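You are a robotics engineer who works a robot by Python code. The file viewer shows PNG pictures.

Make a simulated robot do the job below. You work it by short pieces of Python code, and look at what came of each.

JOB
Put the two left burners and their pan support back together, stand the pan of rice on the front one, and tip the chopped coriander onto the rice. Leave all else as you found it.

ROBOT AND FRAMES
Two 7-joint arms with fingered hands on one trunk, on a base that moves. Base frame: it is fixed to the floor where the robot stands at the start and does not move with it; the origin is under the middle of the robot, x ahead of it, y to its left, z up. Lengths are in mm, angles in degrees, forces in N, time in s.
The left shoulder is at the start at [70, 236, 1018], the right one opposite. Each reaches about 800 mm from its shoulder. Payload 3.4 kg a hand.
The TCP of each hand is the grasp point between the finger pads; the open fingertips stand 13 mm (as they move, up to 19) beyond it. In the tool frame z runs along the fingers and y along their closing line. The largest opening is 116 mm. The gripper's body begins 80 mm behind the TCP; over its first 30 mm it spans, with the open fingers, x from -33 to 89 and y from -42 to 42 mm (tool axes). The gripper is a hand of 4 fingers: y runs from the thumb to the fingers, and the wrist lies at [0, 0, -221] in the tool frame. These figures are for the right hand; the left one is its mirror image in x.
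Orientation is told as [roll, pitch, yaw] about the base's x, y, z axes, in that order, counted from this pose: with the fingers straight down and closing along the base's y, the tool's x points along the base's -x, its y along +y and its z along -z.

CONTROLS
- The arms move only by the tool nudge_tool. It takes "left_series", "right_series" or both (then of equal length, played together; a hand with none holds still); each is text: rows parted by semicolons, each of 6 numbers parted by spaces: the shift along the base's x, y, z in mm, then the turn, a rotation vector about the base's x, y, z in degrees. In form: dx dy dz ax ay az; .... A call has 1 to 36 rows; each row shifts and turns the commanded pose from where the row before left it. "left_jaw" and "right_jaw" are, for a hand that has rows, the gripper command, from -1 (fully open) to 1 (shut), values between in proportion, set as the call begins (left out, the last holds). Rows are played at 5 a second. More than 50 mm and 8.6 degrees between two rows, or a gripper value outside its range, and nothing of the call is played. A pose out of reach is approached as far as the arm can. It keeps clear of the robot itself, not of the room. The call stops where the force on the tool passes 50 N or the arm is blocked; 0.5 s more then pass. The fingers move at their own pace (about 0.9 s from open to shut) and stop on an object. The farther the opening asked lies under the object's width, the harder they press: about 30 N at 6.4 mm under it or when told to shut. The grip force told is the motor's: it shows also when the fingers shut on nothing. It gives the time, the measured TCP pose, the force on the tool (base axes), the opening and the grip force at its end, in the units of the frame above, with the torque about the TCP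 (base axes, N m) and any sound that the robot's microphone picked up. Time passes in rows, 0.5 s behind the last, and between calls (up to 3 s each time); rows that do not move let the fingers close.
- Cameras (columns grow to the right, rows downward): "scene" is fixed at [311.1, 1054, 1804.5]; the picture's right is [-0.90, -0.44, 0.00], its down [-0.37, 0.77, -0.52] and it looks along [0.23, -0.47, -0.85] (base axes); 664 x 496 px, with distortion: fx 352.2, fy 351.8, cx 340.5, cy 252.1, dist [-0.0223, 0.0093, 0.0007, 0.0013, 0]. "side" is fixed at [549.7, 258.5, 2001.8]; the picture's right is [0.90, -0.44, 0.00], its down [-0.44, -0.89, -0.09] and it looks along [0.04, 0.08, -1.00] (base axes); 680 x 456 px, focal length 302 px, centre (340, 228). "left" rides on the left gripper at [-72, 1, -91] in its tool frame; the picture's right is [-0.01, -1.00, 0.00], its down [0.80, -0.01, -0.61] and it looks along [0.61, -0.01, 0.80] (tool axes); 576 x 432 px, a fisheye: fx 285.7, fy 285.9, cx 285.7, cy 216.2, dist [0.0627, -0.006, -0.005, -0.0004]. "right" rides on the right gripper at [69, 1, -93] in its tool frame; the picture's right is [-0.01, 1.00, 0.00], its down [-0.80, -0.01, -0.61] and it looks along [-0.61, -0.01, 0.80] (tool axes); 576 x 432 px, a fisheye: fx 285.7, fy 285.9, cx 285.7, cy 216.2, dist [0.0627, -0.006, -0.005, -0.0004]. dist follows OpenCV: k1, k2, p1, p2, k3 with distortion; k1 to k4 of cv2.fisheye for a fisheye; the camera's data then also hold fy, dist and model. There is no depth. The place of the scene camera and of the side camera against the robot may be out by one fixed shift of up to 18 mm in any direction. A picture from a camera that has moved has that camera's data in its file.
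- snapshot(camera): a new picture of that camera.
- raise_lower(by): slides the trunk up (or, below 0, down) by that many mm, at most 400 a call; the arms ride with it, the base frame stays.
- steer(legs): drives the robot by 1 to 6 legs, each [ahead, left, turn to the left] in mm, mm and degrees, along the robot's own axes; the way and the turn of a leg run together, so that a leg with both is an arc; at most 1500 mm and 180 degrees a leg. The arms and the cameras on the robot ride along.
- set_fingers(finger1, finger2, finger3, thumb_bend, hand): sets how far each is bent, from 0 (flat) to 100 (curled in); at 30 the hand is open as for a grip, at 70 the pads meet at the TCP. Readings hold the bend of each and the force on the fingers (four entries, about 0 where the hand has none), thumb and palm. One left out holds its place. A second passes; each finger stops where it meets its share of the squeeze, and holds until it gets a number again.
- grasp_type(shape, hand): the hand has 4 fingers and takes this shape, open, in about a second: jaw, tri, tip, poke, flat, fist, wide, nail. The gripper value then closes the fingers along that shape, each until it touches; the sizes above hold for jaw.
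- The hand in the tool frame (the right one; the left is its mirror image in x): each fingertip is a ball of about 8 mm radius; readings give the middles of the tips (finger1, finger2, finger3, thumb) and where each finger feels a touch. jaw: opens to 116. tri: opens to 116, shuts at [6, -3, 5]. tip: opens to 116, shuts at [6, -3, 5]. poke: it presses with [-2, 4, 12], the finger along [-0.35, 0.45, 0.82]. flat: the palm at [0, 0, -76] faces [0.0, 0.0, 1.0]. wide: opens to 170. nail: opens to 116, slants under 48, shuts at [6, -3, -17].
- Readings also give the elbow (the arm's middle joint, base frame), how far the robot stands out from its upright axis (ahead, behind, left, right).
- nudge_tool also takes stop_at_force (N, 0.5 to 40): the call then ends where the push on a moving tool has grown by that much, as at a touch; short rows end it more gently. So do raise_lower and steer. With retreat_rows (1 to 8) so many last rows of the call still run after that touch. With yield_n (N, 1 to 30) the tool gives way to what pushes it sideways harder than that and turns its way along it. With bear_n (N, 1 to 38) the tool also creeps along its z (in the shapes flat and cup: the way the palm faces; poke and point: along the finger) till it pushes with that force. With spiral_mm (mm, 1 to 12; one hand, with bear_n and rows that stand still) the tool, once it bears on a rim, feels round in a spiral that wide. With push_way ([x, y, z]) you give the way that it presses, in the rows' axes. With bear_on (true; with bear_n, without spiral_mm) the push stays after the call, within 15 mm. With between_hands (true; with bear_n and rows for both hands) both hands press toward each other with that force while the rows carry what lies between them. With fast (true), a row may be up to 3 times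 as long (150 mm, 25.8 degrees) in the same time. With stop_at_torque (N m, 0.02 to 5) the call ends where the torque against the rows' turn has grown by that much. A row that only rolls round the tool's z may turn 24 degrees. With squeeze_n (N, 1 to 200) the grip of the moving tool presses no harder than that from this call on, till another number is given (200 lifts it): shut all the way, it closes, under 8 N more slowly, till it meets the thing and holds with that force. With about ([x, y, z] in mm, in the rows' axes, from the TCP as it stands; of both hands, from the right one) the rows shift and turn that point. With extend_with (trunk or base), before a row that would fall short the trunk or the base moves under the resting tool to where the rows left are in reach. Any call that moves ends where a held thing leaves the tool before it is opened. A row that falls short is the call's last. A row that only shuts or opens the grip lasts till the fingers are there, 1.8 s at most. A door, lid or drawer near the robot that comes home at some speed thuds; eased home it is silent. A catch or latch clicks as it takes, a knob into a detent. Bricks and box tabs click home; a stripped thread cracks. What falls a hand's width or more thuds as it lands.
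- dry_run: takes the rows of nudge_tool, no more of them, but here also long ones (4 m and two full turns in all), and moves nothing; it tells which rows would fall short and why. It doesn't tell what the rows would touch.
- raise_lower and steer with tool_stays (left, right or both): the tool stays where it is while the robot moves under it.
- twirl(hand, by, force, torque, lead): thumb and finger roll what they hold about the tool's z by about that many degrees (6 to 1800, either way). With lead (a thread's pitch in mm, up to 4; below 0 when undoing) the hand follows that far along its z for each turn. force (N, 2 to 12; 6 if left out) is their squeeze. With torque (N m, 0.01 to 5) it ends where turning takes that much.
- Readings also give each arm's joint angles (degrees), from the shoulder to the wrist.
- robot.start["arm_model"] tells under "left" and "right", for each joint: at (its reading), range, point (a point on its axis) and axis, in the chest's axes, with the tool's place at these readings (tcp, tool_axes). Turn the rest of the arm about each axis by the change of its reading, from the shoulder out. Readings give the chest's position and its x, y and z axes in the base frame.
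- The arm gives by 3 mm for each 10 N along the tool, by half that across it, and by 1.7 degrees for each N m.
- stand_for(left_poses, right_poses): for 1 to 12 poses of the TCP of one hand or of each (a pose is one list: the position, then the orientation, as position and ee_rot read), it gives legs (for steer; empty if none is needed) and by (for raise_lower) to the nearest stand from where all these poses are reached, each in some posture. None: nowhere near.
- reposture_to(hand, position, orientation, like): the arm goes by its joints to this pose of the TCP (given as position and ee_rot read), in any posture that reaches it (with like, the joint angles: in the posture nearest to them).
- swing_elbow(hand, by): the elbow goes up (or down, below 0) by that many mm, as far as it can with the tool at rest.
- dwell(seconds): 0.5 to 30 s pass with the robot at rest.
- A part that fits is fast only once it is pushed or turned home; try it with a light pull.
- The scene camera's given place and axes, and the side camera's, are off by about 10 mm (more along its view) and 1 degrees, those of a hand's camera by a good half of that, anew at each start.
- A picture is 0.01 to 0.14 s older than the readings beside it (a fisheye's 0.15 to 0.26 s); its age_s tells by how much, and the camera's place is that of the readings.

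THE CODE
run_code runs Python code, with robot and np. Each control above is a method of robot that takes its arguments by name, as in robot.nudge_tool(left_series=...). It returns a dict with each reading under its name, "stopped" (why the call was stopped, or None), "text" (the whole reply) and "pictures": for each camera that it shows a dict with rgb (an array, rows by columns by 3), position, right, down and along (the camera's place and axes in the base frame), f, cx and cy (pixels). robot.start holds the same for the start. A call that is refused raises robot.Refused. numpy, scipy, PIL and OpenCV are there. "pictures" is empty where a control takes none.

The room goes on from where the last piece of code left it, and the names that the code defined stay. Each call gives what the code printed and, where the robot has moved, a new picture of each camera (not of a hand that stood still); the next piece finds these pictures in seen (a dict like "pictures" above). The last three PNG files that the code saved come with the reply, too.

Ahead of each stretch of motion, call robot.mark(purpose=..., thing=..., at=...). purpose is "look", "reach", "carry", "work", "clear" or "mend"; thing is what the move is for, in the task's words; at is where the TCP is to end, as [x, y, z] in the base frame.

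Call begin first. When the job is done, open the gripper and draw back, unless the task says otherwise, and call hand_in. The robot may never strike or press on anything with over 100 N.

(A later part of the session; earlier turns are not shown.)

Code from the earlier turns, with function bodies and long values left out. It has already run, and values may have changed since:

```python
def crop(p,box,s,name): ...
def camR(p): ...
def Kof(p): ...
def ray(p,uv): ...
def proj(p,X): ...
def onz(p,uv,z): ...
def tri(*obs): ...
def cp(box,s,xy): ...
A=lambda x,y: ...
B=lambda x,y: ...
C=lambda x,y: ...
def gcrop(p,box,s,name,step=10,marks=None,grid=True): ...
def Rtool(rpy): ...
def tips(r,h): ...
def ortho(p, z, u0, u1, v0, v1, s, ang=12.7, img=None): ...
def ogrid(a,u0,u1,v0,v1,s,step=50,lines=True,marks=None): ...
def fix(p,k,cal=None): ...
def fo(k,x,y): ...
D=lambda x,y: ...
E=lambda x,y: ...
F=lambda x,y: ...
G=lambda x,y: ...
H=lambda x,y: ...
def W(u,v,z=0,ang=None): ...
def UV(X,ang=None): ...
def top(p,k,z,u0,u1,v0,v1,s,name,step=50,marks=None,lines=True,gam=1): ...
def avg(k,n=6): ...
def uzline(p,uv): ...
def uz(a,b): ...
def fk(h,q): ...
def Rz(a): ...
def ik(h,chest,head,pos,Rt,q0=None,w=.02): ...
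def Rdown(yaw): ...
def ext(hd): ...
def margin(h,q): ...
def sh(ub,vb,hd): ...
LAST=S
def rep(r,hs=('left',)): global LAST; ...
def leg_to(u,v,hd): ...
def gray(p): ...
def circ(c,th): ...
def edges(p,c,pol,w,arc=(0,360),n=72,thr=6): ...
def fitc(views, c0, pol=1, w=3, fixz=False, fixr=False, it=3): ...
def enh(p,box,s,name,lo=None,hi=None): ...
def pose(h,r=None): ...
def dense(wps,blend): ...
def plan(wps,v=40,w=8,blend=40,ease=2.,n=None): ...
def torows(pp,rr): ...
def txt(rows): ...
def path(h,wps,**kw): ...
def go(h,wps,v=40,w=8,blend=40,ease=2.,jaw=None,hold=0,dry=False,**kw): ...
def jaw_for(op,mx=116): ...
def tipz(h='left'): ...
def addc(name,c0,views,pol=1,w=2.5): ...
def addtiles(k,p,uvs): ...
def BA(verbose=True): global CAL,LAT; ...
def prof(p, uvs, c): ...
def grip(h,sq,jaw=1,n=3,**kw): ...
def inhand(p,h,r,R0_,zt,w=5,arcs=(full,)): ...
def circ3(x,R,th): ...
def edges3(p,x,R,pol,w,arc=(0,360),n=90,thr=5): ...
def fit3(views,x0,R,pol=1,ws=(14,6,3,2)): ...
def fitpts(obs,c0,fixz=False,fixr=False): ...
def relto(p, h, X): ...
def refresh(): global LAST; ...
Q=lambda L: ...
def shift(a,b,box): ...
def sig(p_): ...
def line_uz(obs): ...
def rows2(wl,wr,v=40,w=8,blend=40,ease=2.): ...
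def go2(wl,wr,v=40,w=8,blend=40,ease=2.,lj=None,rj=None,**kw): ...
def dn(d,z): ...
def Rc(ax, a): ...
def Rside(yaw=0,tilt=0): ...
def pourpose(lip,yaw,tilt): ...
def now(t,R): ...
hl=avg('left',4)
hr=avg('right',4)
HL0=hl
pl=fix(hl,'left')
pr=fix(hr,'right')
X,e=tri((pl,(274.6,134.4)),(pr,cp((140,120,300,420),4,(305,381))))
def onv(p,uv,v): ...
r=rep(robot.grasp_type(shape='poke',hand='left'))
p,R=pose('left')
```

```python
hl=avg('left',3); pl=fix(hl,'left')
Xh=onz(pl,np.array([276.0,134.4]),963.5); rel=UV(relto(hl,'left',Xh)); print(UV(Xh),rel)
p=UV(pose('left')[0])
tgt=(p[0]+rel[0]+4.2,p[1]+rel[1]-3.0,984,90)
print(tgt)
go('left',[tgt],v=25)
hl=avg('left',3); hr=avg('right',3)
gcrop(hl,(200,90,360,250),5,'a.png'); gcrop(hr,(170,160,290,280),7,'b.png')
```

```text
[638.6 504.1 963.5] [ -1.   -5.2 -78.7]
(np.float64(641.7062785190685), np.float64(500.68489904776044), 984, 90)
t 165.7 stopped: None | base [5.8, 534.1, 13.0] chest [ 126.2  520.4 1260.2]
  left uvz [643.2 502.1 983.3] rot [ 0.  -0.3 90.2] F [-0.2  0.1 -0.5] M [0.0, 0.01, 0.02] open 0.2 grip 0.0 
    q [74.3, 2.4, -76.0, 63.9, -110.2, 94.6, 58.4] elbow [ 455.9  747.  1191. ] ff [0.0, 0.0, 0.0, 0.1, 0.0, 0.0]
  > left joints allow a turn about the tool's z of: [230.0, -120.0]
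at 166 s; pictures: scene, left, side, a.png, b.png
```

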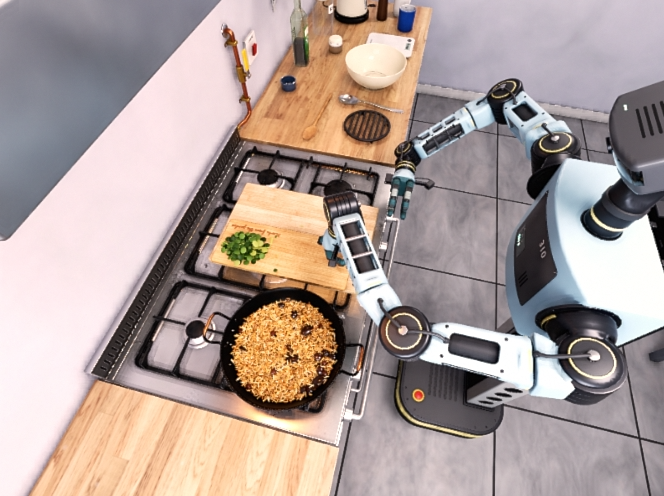

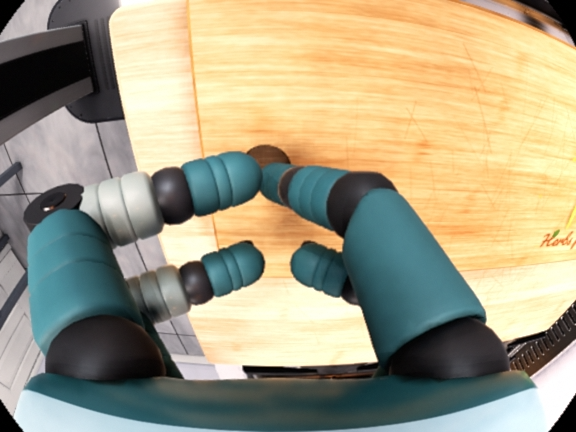

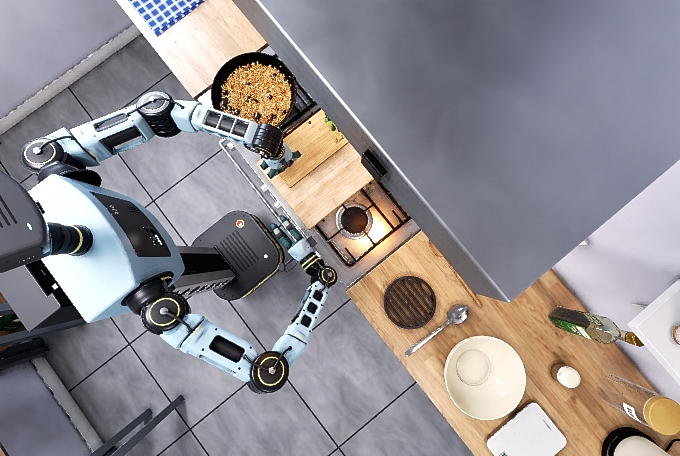

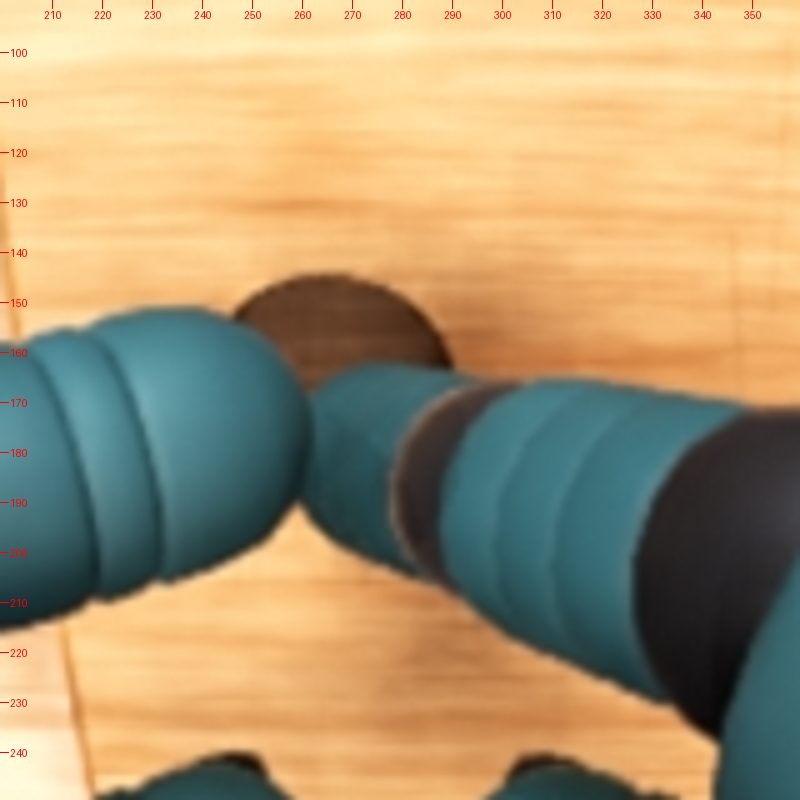

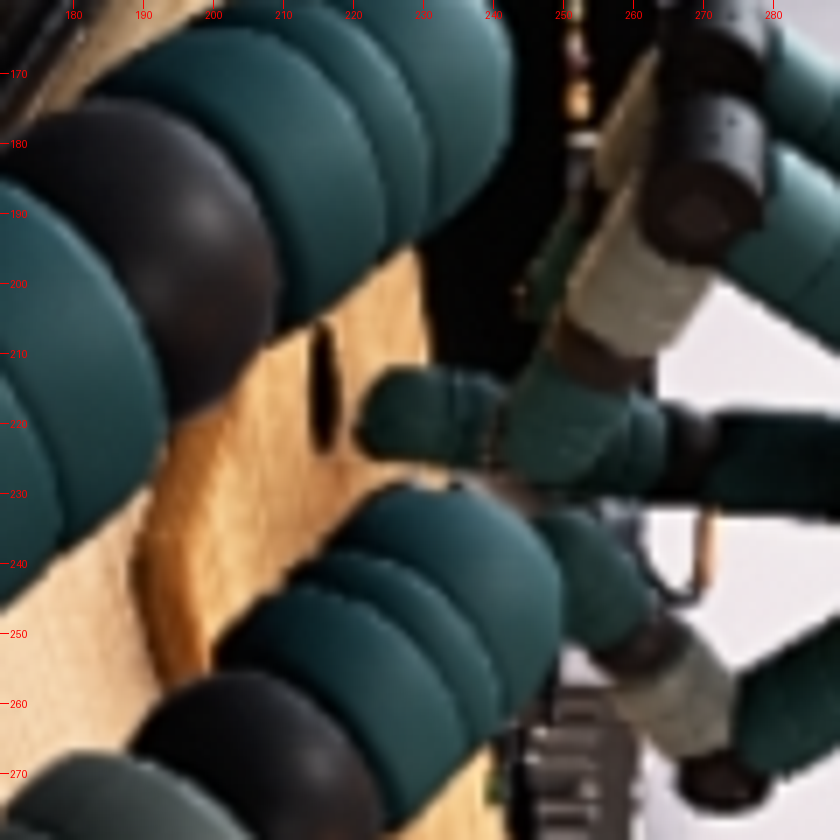

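```python
pl=fix(hl,'left'); pr=fix(hr,'right')
Xb,e=tri((pl,(277.5,182)),(pr,(226.8,218.4))); print('ball',UV(Xb),e)
Xh,e=tri((pl,(265,167)),(pr,(215.7,214.9))); print('hole',UV(Xh),e)
pts=np.array([UV(onz(pl,np.array(q,float),963.3)) for q in [(246.2,153),(252,147.8),(265,144.2),(278,148),(286,155.5),(290,163)]])
print(pts)
from scipy.optimize import least_squares
c=least_squares(lambda c:np.hypot(*(pts[:,:2]-c).T)-11.2,[637,505]).x; print(c)
print(LAST['left_fingertips'])
```

```text
ball [643.9 504.5 975.8] [0.6 0.6]
hole [638.5 504.6 963.5] [0.8 0.8]
[[629.9 511.8 963.3]
 [632.5 514.2 963.3]
 [638.  515.9 963.3]
 [643.5 514.2 963.3]
 [646.9 510.7 963.3]
 [648.8 507.1 963.3]]
[637.9 504.4]
[[-19.1, 13.3, -20.6], [19.0, 13.0, -21.4], [20.2, -11.7, -21.5], [-1.4, 1.1, 6.3]]
at 166 s; pictures: none, as the robot has not moved
```

```python
rows=np.array([[*W(-3.5,0,-1),0,0,0],[*W(-3,0,-3),0,0,0],[0,0,-3.5,0,0,0],[0,0,-3,0,0,0],[0,0,-1.5,0,0,0]])
r=rep(robot.nudge_tool(left_series=txt(rows),stop_at_force=3))
print(r['left_fingertips'])
hl=avg('left',3); hr=avg('right',3)
gcrop(hl,(200,110,360,270),5,'a.png'); gcrop(hr,(170,160,290,280),7,'b.png')
```

```text
t 167.0 stopped: None | base [5.8, 534.1, 13.0] chest [ 126.2  520.4 1260.3]
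  left uvz [636.2 501.8 971.2] rot [-0.1 -0.3 90.2] F [ 0.9 -0.1  1.8] M [0.03, -0.03, -0.03] open 0.2 grip 0.2 
    q [73.0, 3.4, -76.7, 66.1, -110.8, 93.8, 59.7] elbow [ 457.3  749.4 1188.5] ff [0.1, 0.1, 0.0, 0.0, 2.1, 0.0]
  > left joints allow a turn about the tool's z of: [230.0, -120.0]
[[-19.1, 13.3, -20.6], [19.0, 13.0, -21.4], [20.2, -11.7, -21.5], [-1.1, 1.7, 5.4]]
at 167 s; pictures: scene, left, side, a.png, b.png
```

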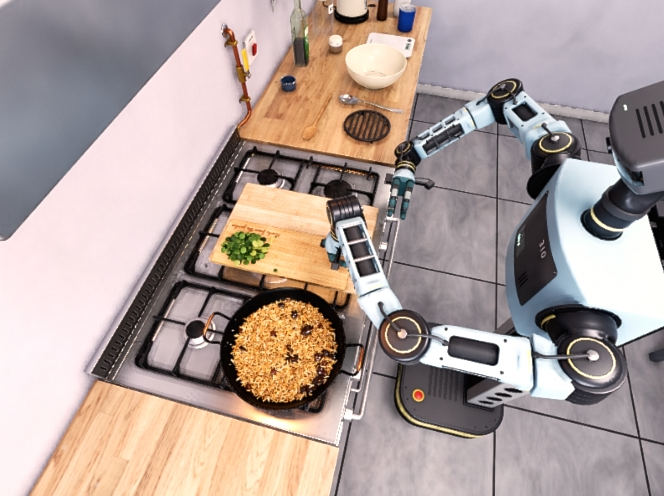

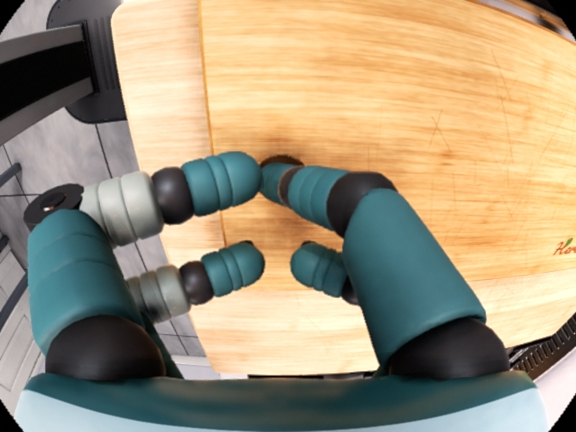

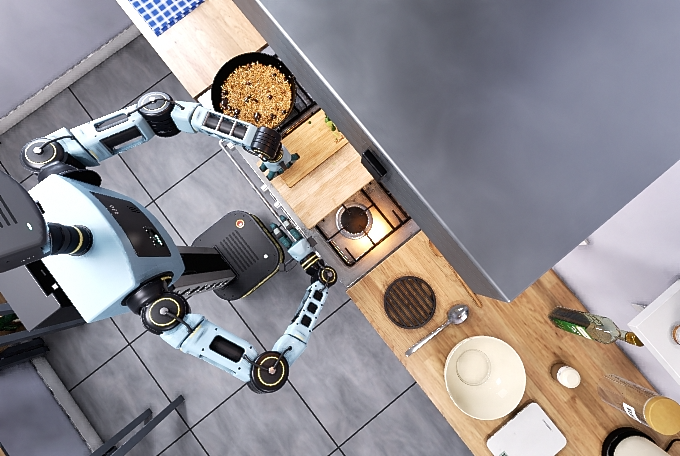

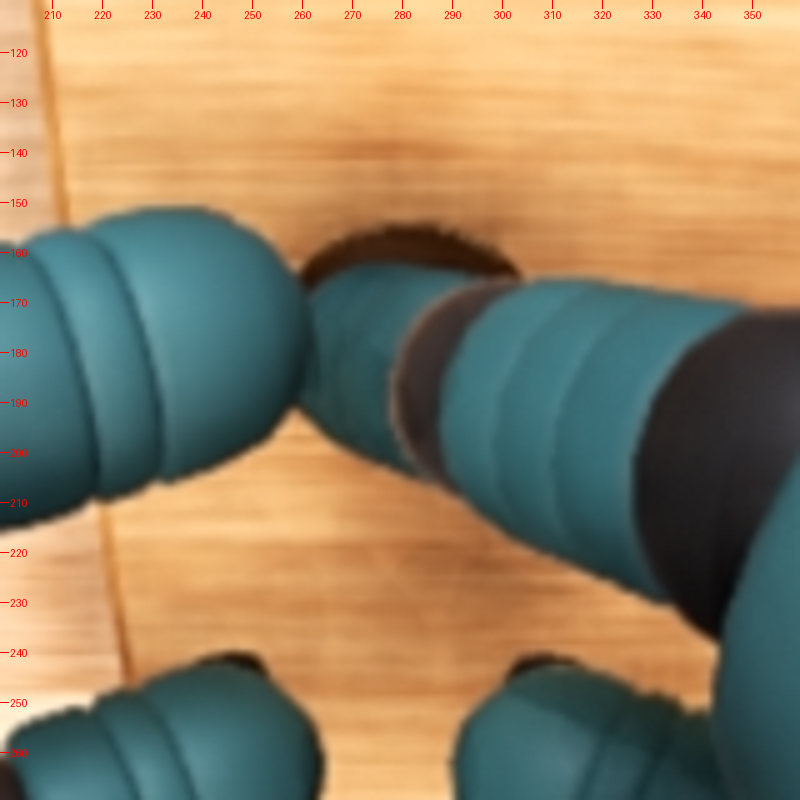

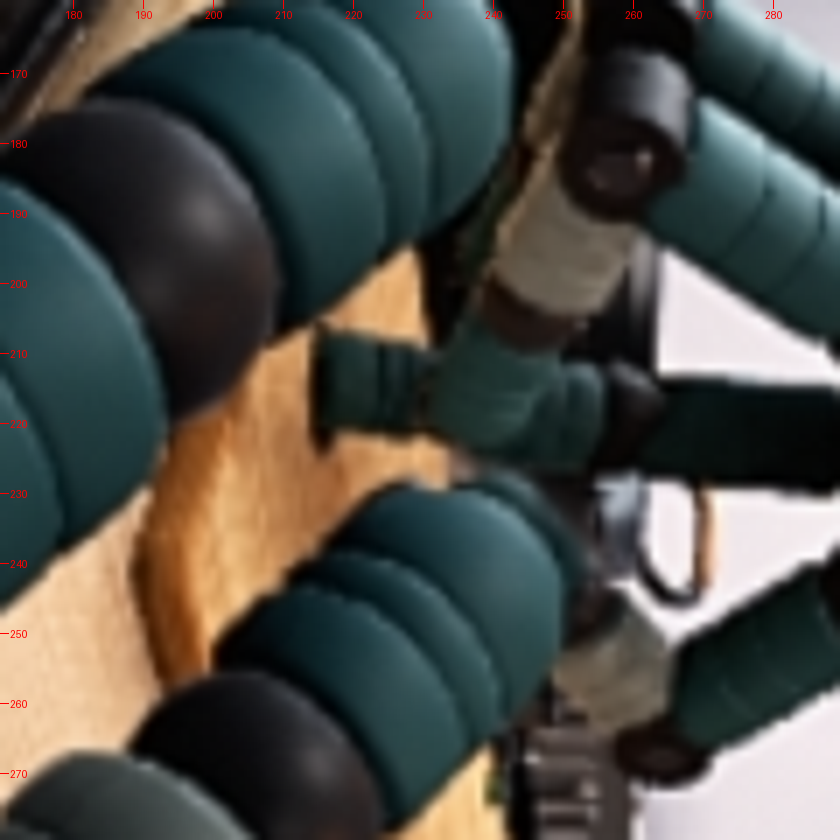

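```python
top(HL0,'left',900,470,640,380,660,4,'a.png',step=10,lines=False)
p=UV(pose('left')[0])
robot.mark(purpose='work', thing='board with the chopped coriander', at=W(p[0]-196,p[1],p[2]+1).round().tolist())
wp=[(p[0]-2,p[1],p[2]+1.0),(p[0]-196,p[1],p[2]+1.0)]
go('left',wp,v=14,blend=2,ease=3,dry=True)
go('left',wp,v=14,blend=2,ease=3)
```

```text
17 every row is in reach
left fingertips at the last pose, as now bent (base frame): [[305.0, 600.0, 994.0], [313.0, 563.0, 994.0], [337.0, 568.0, 994.0], [320.0, 585.0, 967.0]]
t 171.0 stopped: None | base [5.8, 534.1, 13.0] chest [ 126.   520.7 1260. ]
  left uvz [439.9 501.2 973.2] rot [-0.1 -0.3 90.2] F [2.6 0.6 0.6] M [0.01, 0.02, 0.01] open 0.2 grip 0.0 
    q [66.3, 14.8, -82.7, 114.4, -111.0, 100.1, 95.9] elbow [ 438.   805.4 1152.3] ff [0.0, 0.0, 0.0, 0.0, 2.1, 0.0]
  > left joints allow a turn about the tool's z of: [270.0, -80.0]
at 171 s; pictures: scene, left, side, a.png
```

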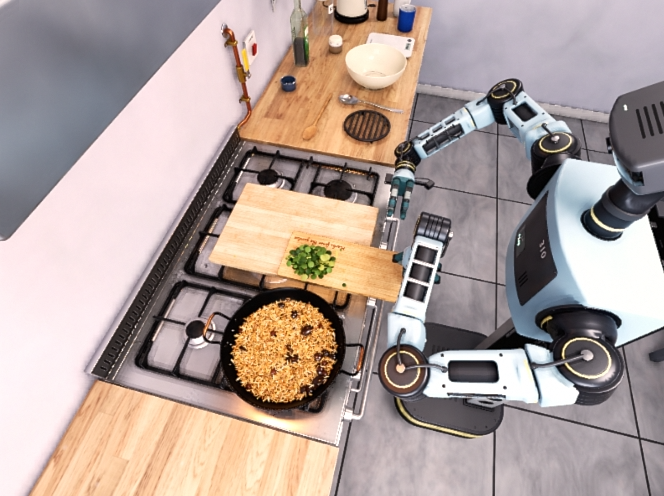

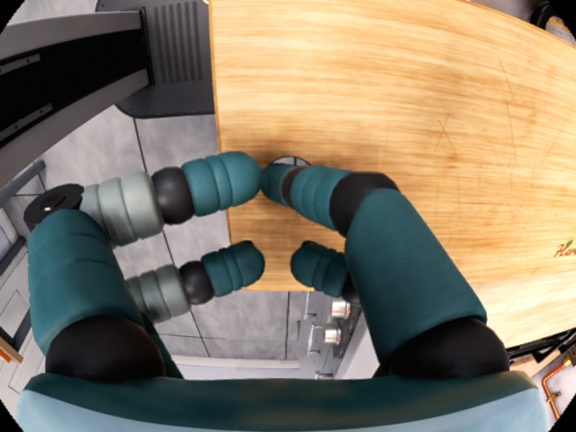

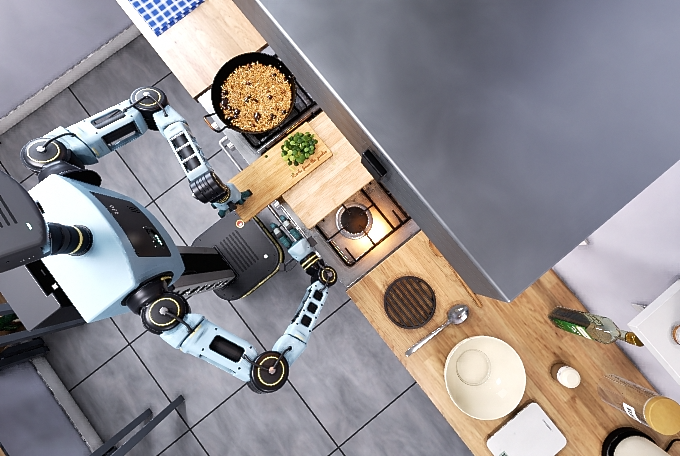

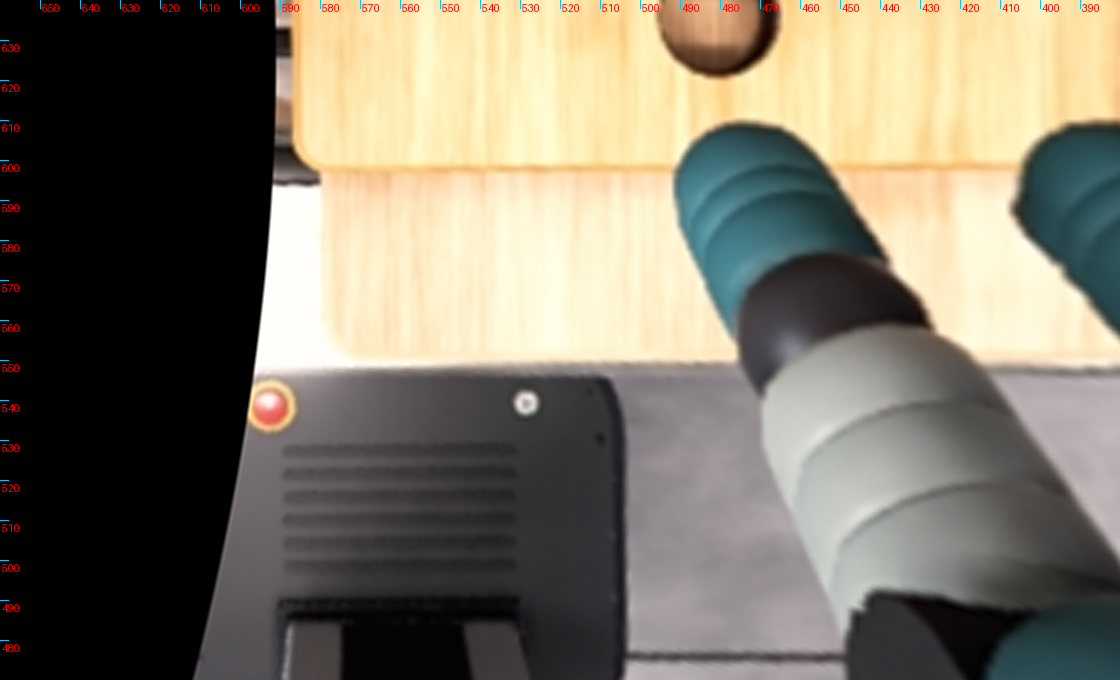

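```python
hl=avg('left',3); hr=avg('right',3); s=avg('scene',4); d=avg('side',4); SC2=s; SD2=d
top(s,'scene',963.5,380,1040,240,640,1.6,'a.png',step=50,lines=False)
top(hl,'left',963.5,390,700,400,600,4,'b.png',step=20,lines=False)
gcrop(hr,(120,0,300,360),3,'c.png',step=20)
```

```text
at 171 s; pictures: a.png, b.png, c.png
```

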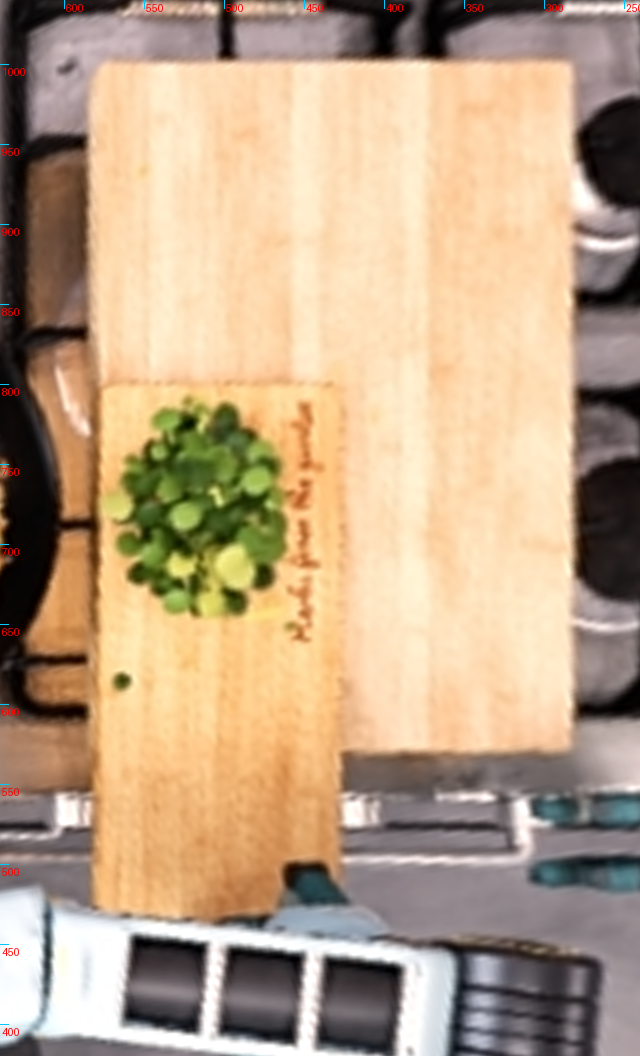

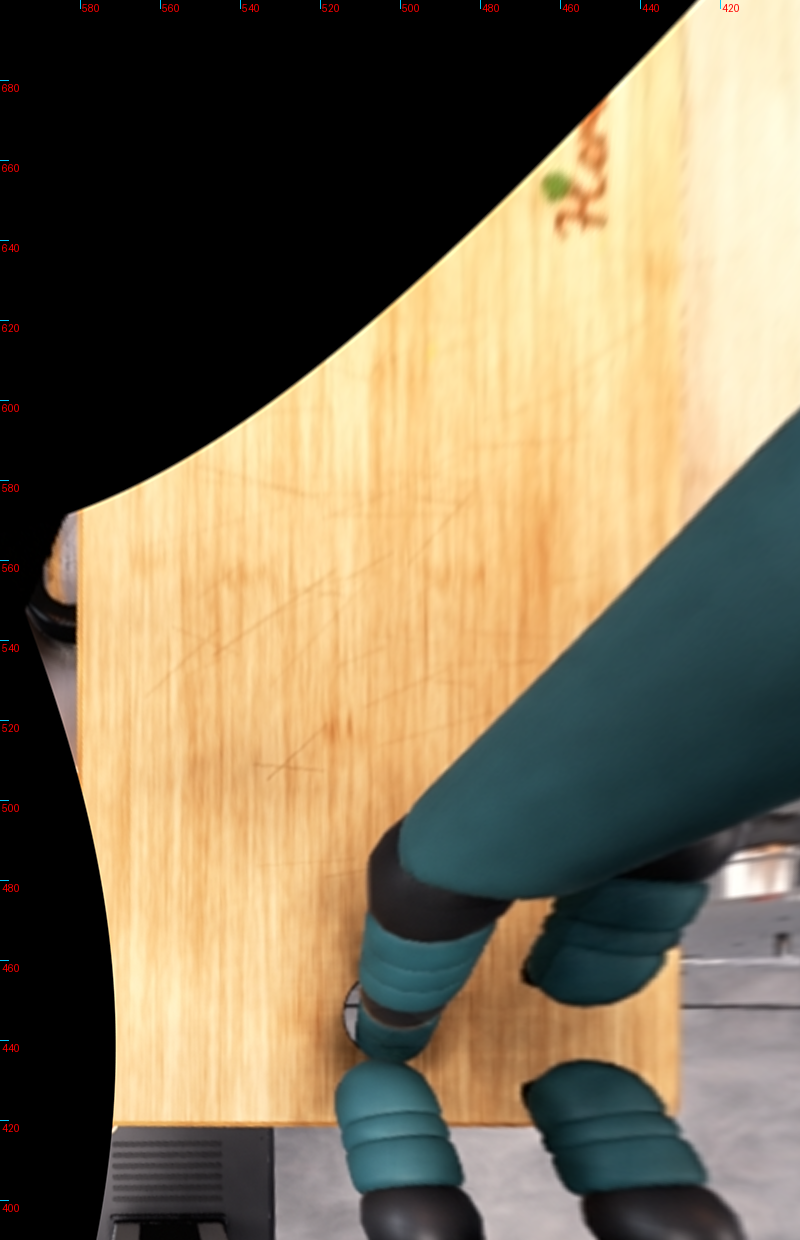

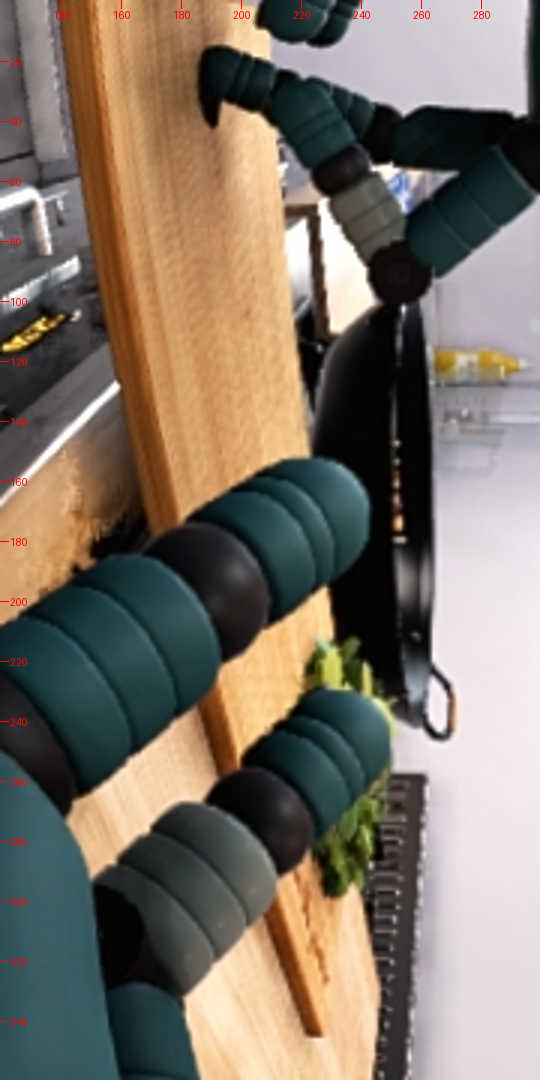

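```python
p=UV(pose('left')[0])
wl=[(p[0],p[1],1040),(400,880,1080,90)]
wr=[(506,385,960,Rside()),(506,497,960,Rside())]
a,b_=rows2(wl,wr,v=32,blend=30,ease=3)
pre=np.array([[*W(2.5,0,1),0,0,0],[*W(0.5,0,5),0,0,0]])
a=np.r_[pre,a]; b_=np.r_[np.zeros((2,6)),b_]
print(len(a)); print(np.c_[np.array([UV(x) for x in np.cumsum(a[:,:3],0)])+p, np.array([UV(x) for x in np.cumsum(b_[:,:3],0)])+UV(pose('right')[0])].round(0))
print(robot.dry_run(left_series=txt(a),right_series=txt(b_))['text'])
```

```text
19
[[ 442.  501.  974.  516.  337. 1040.]
 [ 443.  501.  979.  516.  337. 1040.]
 [ 443.  501.  984.  516.  339. 1038.]
 [ 443.  501. 1000.  515.  342. 1032.]
 [ 443.  502. 1026.  514.  348. 1022.]
 [ 441.  523. 1048.  512.  356. 1009.]
 [ 437.  554. 1052.  511.  363.  997.]
 [ 434.  585. 1055.  509.  370.  985.]
 [ 431.  616. 1058.  508.  379.  974.]
 [ 428.  647. 1061.  507.  390.  965.]
 [ 424.  678. 1065.  506.  404.  961.]
 [ 421.  709. 1068.  506.  418.  960.]
 [ 418.  740. 1071.  506.  433.  960.]
 [ 414.  771. 1075.  506.  447.  960.]
 [ 411.  802. 1078.  506.  461.  960.]
 [ 408.  833. 1081.  506.  476.  960.]
 [ 405.  859. 1084.  506.  487.  960.]
 [ 404.  875. 1085.  506.  495.  960.]
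 [ 403.  880. 1086.  506.  497.  960.]]
left hand would fall short: row 13, 14, 15 (row 13: joint 4 at its end (1 is at the shoulder); short by 22.0 mm and 0.0 degrees; another posture of the arm reaches the last pose; with extend_with the robot looks for a place from which the rows are in reach)
left fingertips at the last pose, as now bent (base frame): [[187.0, 962.0, 1107.0], [195.0, 925.0, 1107.0], [220.0, 930.0, 1107.0], [203.0, 947.0, 1080.0]]
right fingertips at the last pose, as now bent (base frame): [[367.0, 595.0, 980.0], [405.0, 603.0, 981.0], [405.0, 602.0, 939.0], [367.0, 595.0, 940.0]]
at 171 s; pictures: scene, side
```

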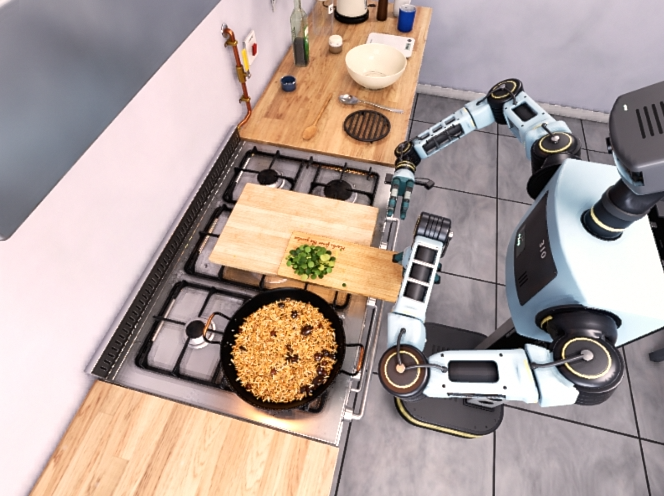

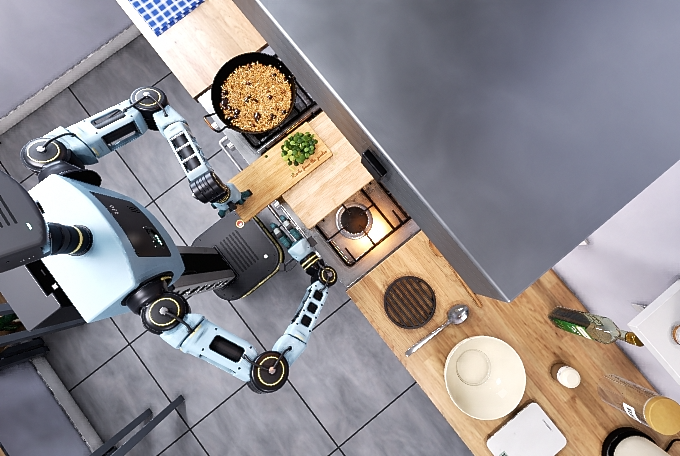

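```python
wl=[(p[0],p[1],1040),(462,900,1065,90)]
a,b_=rows2(wl,wr,v=32,blend=30,ease=3)
a=np.r_[pre,a]; b_=np.r_[np.zeros((2,6)),b_]
t=robot.dry_run(left_series=txt(a),right_series=txt(b_))['text']; print(t)
if 'fall short' not in t:
    robot.mark(purpose='reach', thing='board with the chopped coriander', at=W(506,497,960).round().tolist())
    r=rep(robot.nudge_tool(left_series=txt(a),right_series=txt(b_),right_jaw=jaw_for(38)),('left','right'))
    print(r['right_fingertips'])
```

```text
every row is in reach
left fingertips at the last pose, as now bent (base frame): [[243.0, 995.0, 1092.0], [251.0, 958.0, 1092.0], [276.0, 963.0, 1092.0], [259.0, 980.0, 1065.0]]
right fingertips at the last pose, as now bent (base frame): [[367.0, 595.0, 980.0], [405.0, 603.0, 981.0], [405.0, 602.0, 939.0], [367.0, 595.0, 940.0]]
t 176.5 stopped: None | base [5.8, 534.1, 13.0] chest [ 124.5  523.2 1257.8]
  left uvz [ 464.5  900.  1071.3] rot [ 0.3  0.1 89.6] F [-1.   0.2  0.6] M [0.0, -0.03, 0.04] open 0.2 grip 0.0 
    q [75.5, 95.6, -69.1, 127.5, -84.9, 94.3, 31.5] elbow [ 191.3 1032.4 1269.2] ff [0.1, 0.0, 0.0, 0.0, 0.1, 0.1]
  right uvz [505.7 496.4 959. ] rot [89.7 -0.1  0. ] F [-1.1 -0.6  0.7] M [-0.0, 0.03, 0.01] open 37.3 grip 0.1 
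    q [53.6, 52.7, -99.5, 96.0, 8.1, 46.7, 40.4] elbow [ 345.7   86.1 1142. ] ff [0.1, 0.1, 0.0, 0.1, 0.1, 0.1]
  > left joints allow a turn about the tool's z of: [200.0, -140.0]
  > right joints allow a turn about the tool's z of: [160.0, -260.0]
[[19.0, 26.8, 5.1], [-19.4, 27.2, 4.4], [-19.0, -26.1, 5.1], [19.0, -27.5, 5.3]]
at 177 s; pictures: scene, right, left, side
```

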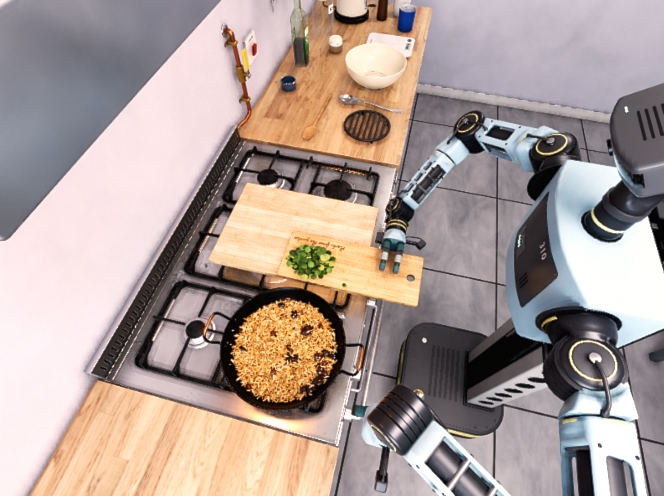

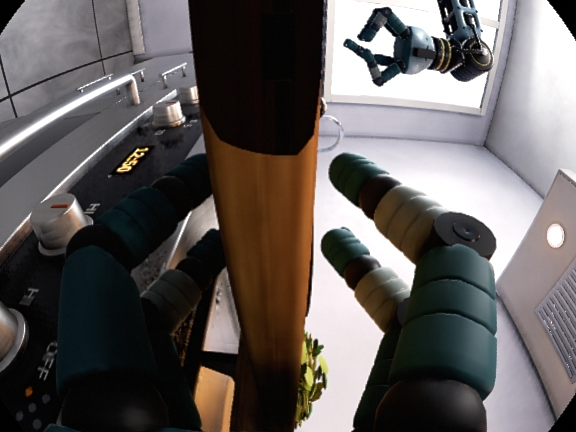

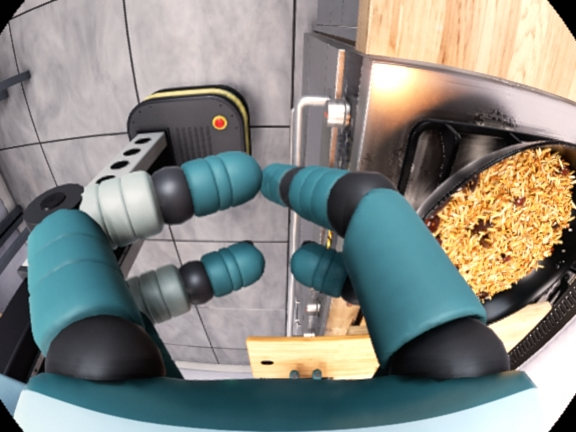

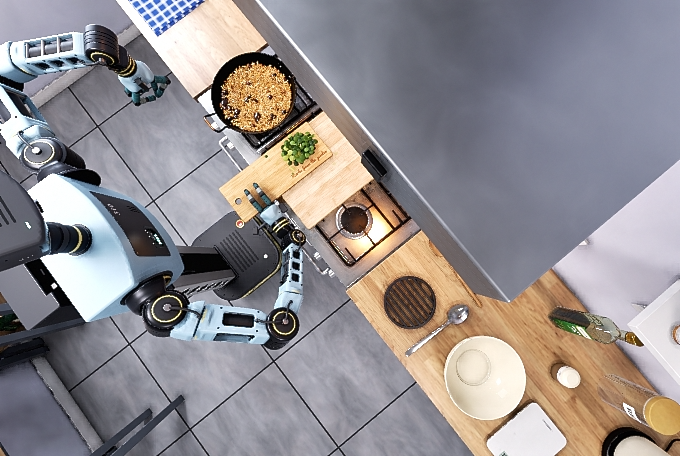

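```python
r=rep(robot.nudge_tool(right_series='0 0 0 0 0 0',right_jaw=1,squeeze_n=200),('right',))
print(r['right_fingertips'],r['right_bend'])
HRg=avg('right',3)
```

```text
t 178.4 stopped: None | base [5.8, 534.1, 13.0] chest [ 124.7  523.2 1257.8]
  right uvz [505.7 496.6 958.5] rot [89.6  0.   0. ] F [-0.3  0.9  0.3] M [-0.01, -0.03, -0.01] open 3.4 grip 30.2 
    q [53.5, 52.6, -99.5, 96.0, 8.1, 46.7, 40.3] elbow [ 346.2   87.2 1141.6] ff [10.4, 11.2, 9.9, 0.0, 11.4, 0.0]
  > right joints allow a turn about the tool's z of: [160.0, -260.0]
[[19.0, 10.8, 4.6], [-18.9, 10.8, 4.1], [-20.5, -8.0, 4.4], [18.4, -7.9, 3.6]] [68.0, 68.0, 70.0, 71.0]
at 178 s; pictures: scene, right, side
```

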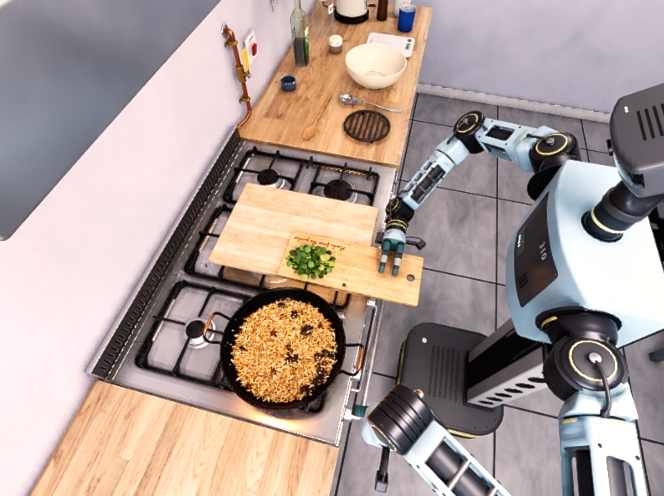

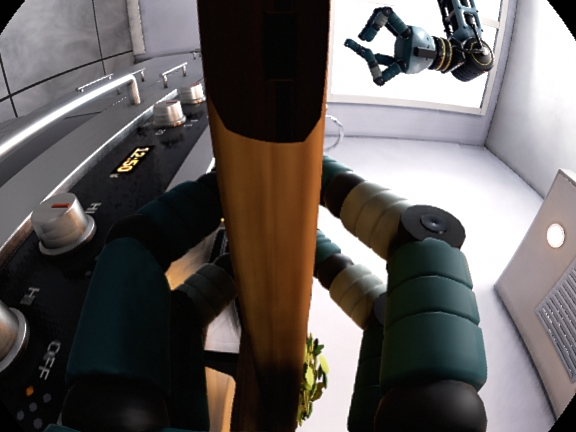

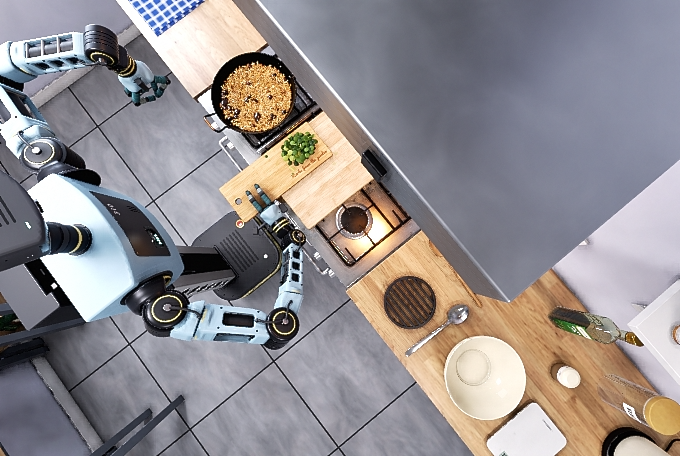

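```python
robot.mark(purpose='carry', thing='board with the chopped coriander', at=W(450,640,1040).round().tolist())
p=UV(pose('right')[0])
r=go('right',[(p[0],p[1],p[2]+30,Rside(0,-2))],v=7,ease=2)
print(r['right_fingertips'],r['right_bend'])
hr=avg('right',3); hl=avg('left',3)
gcrop(hl,(230,280,560,400),4,'a.png',step=20)
```

```text
t 180.5 stopped: None | base [5.8, 534.1, 13.0] chest [ 125.1  523.1 1257.8]
  right uvz [506.  497.3 989.4] rot [90.1 -1.8 -0.1] F [ 0.1 -0.  -3.3] M [-0.04, 0.36, 0.03] open 3.4 grip 30.2 
    q [55.8, 55.9, -98.4, 101.7, 7.6, 44.3, 41.4] elbow [ 341.2   79.3 1155.3] ff [31.6, 25.4, 33.0, 0.1, 27.5, 0.0]
  > right joints allow a turn about the tool's z of: [160.0, -260.0]
[[19.0, 10.8, 4.6], [-19.3, 8.8, 4.8], [-18.6, -8.2, 4.1], [18.6, -6.6, 4.2]] [68.0, 70.0, 69.0, 72.0]
at 181 s; pictures: scene, right, side, a.png
```

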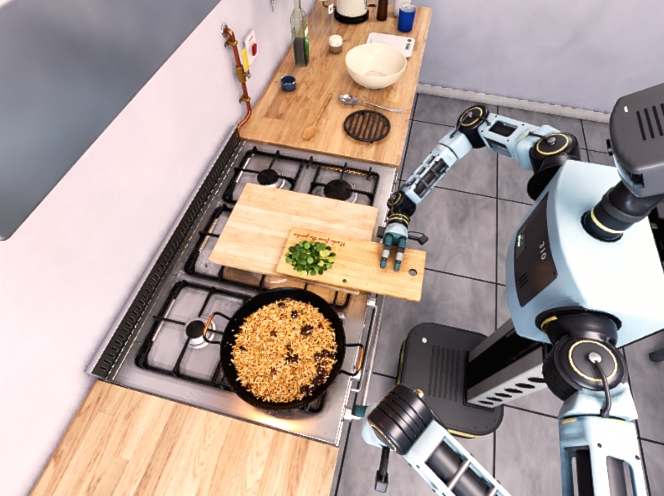

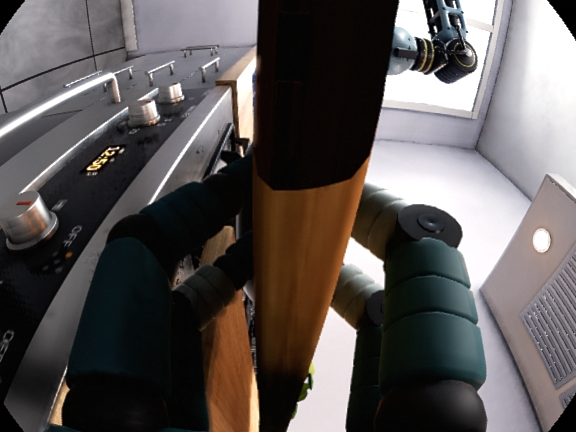

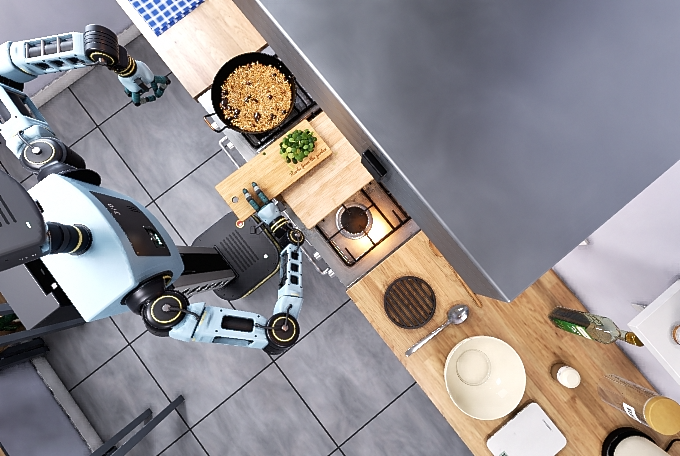

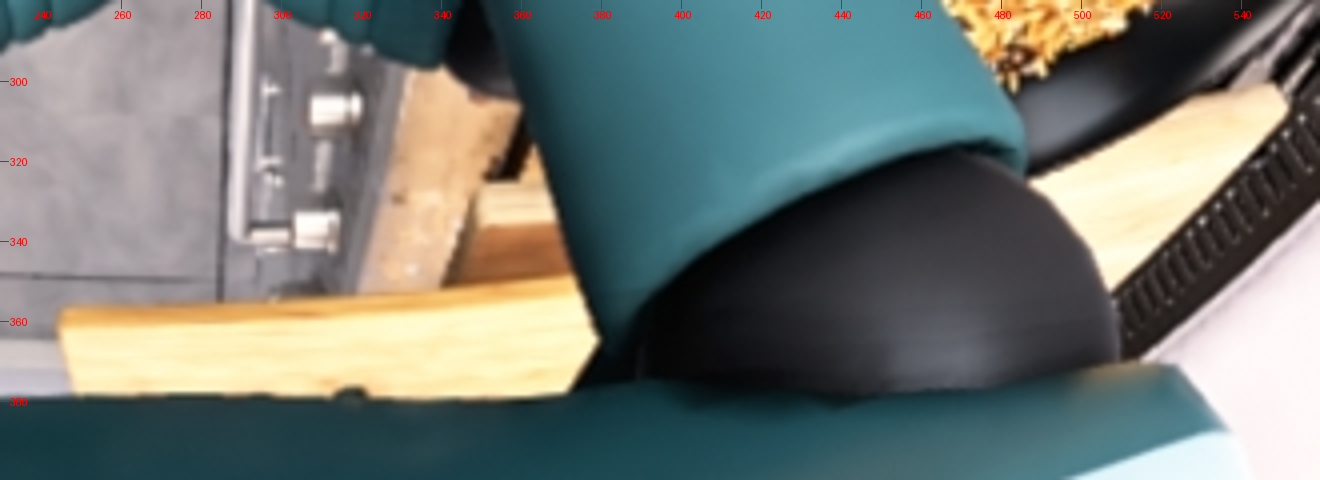

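```python
s=avg('scene',6); d=avg('side',6)
gcrop(s,(265,215,440,315),7,'a.png'); gcrop(d,(205,105,345,230),8,'b.png')
top(s,'scene',990,520,940,580,940,2.5,'c.png',step=20,lines=False,marks=[(718+147.5*np.cos(t),760.5+147.5*np.sin(t)) for t in np.linspace(0,6.28,25)])
```

```text
at 181 s; pictures: a.png, b.png, c.png
```

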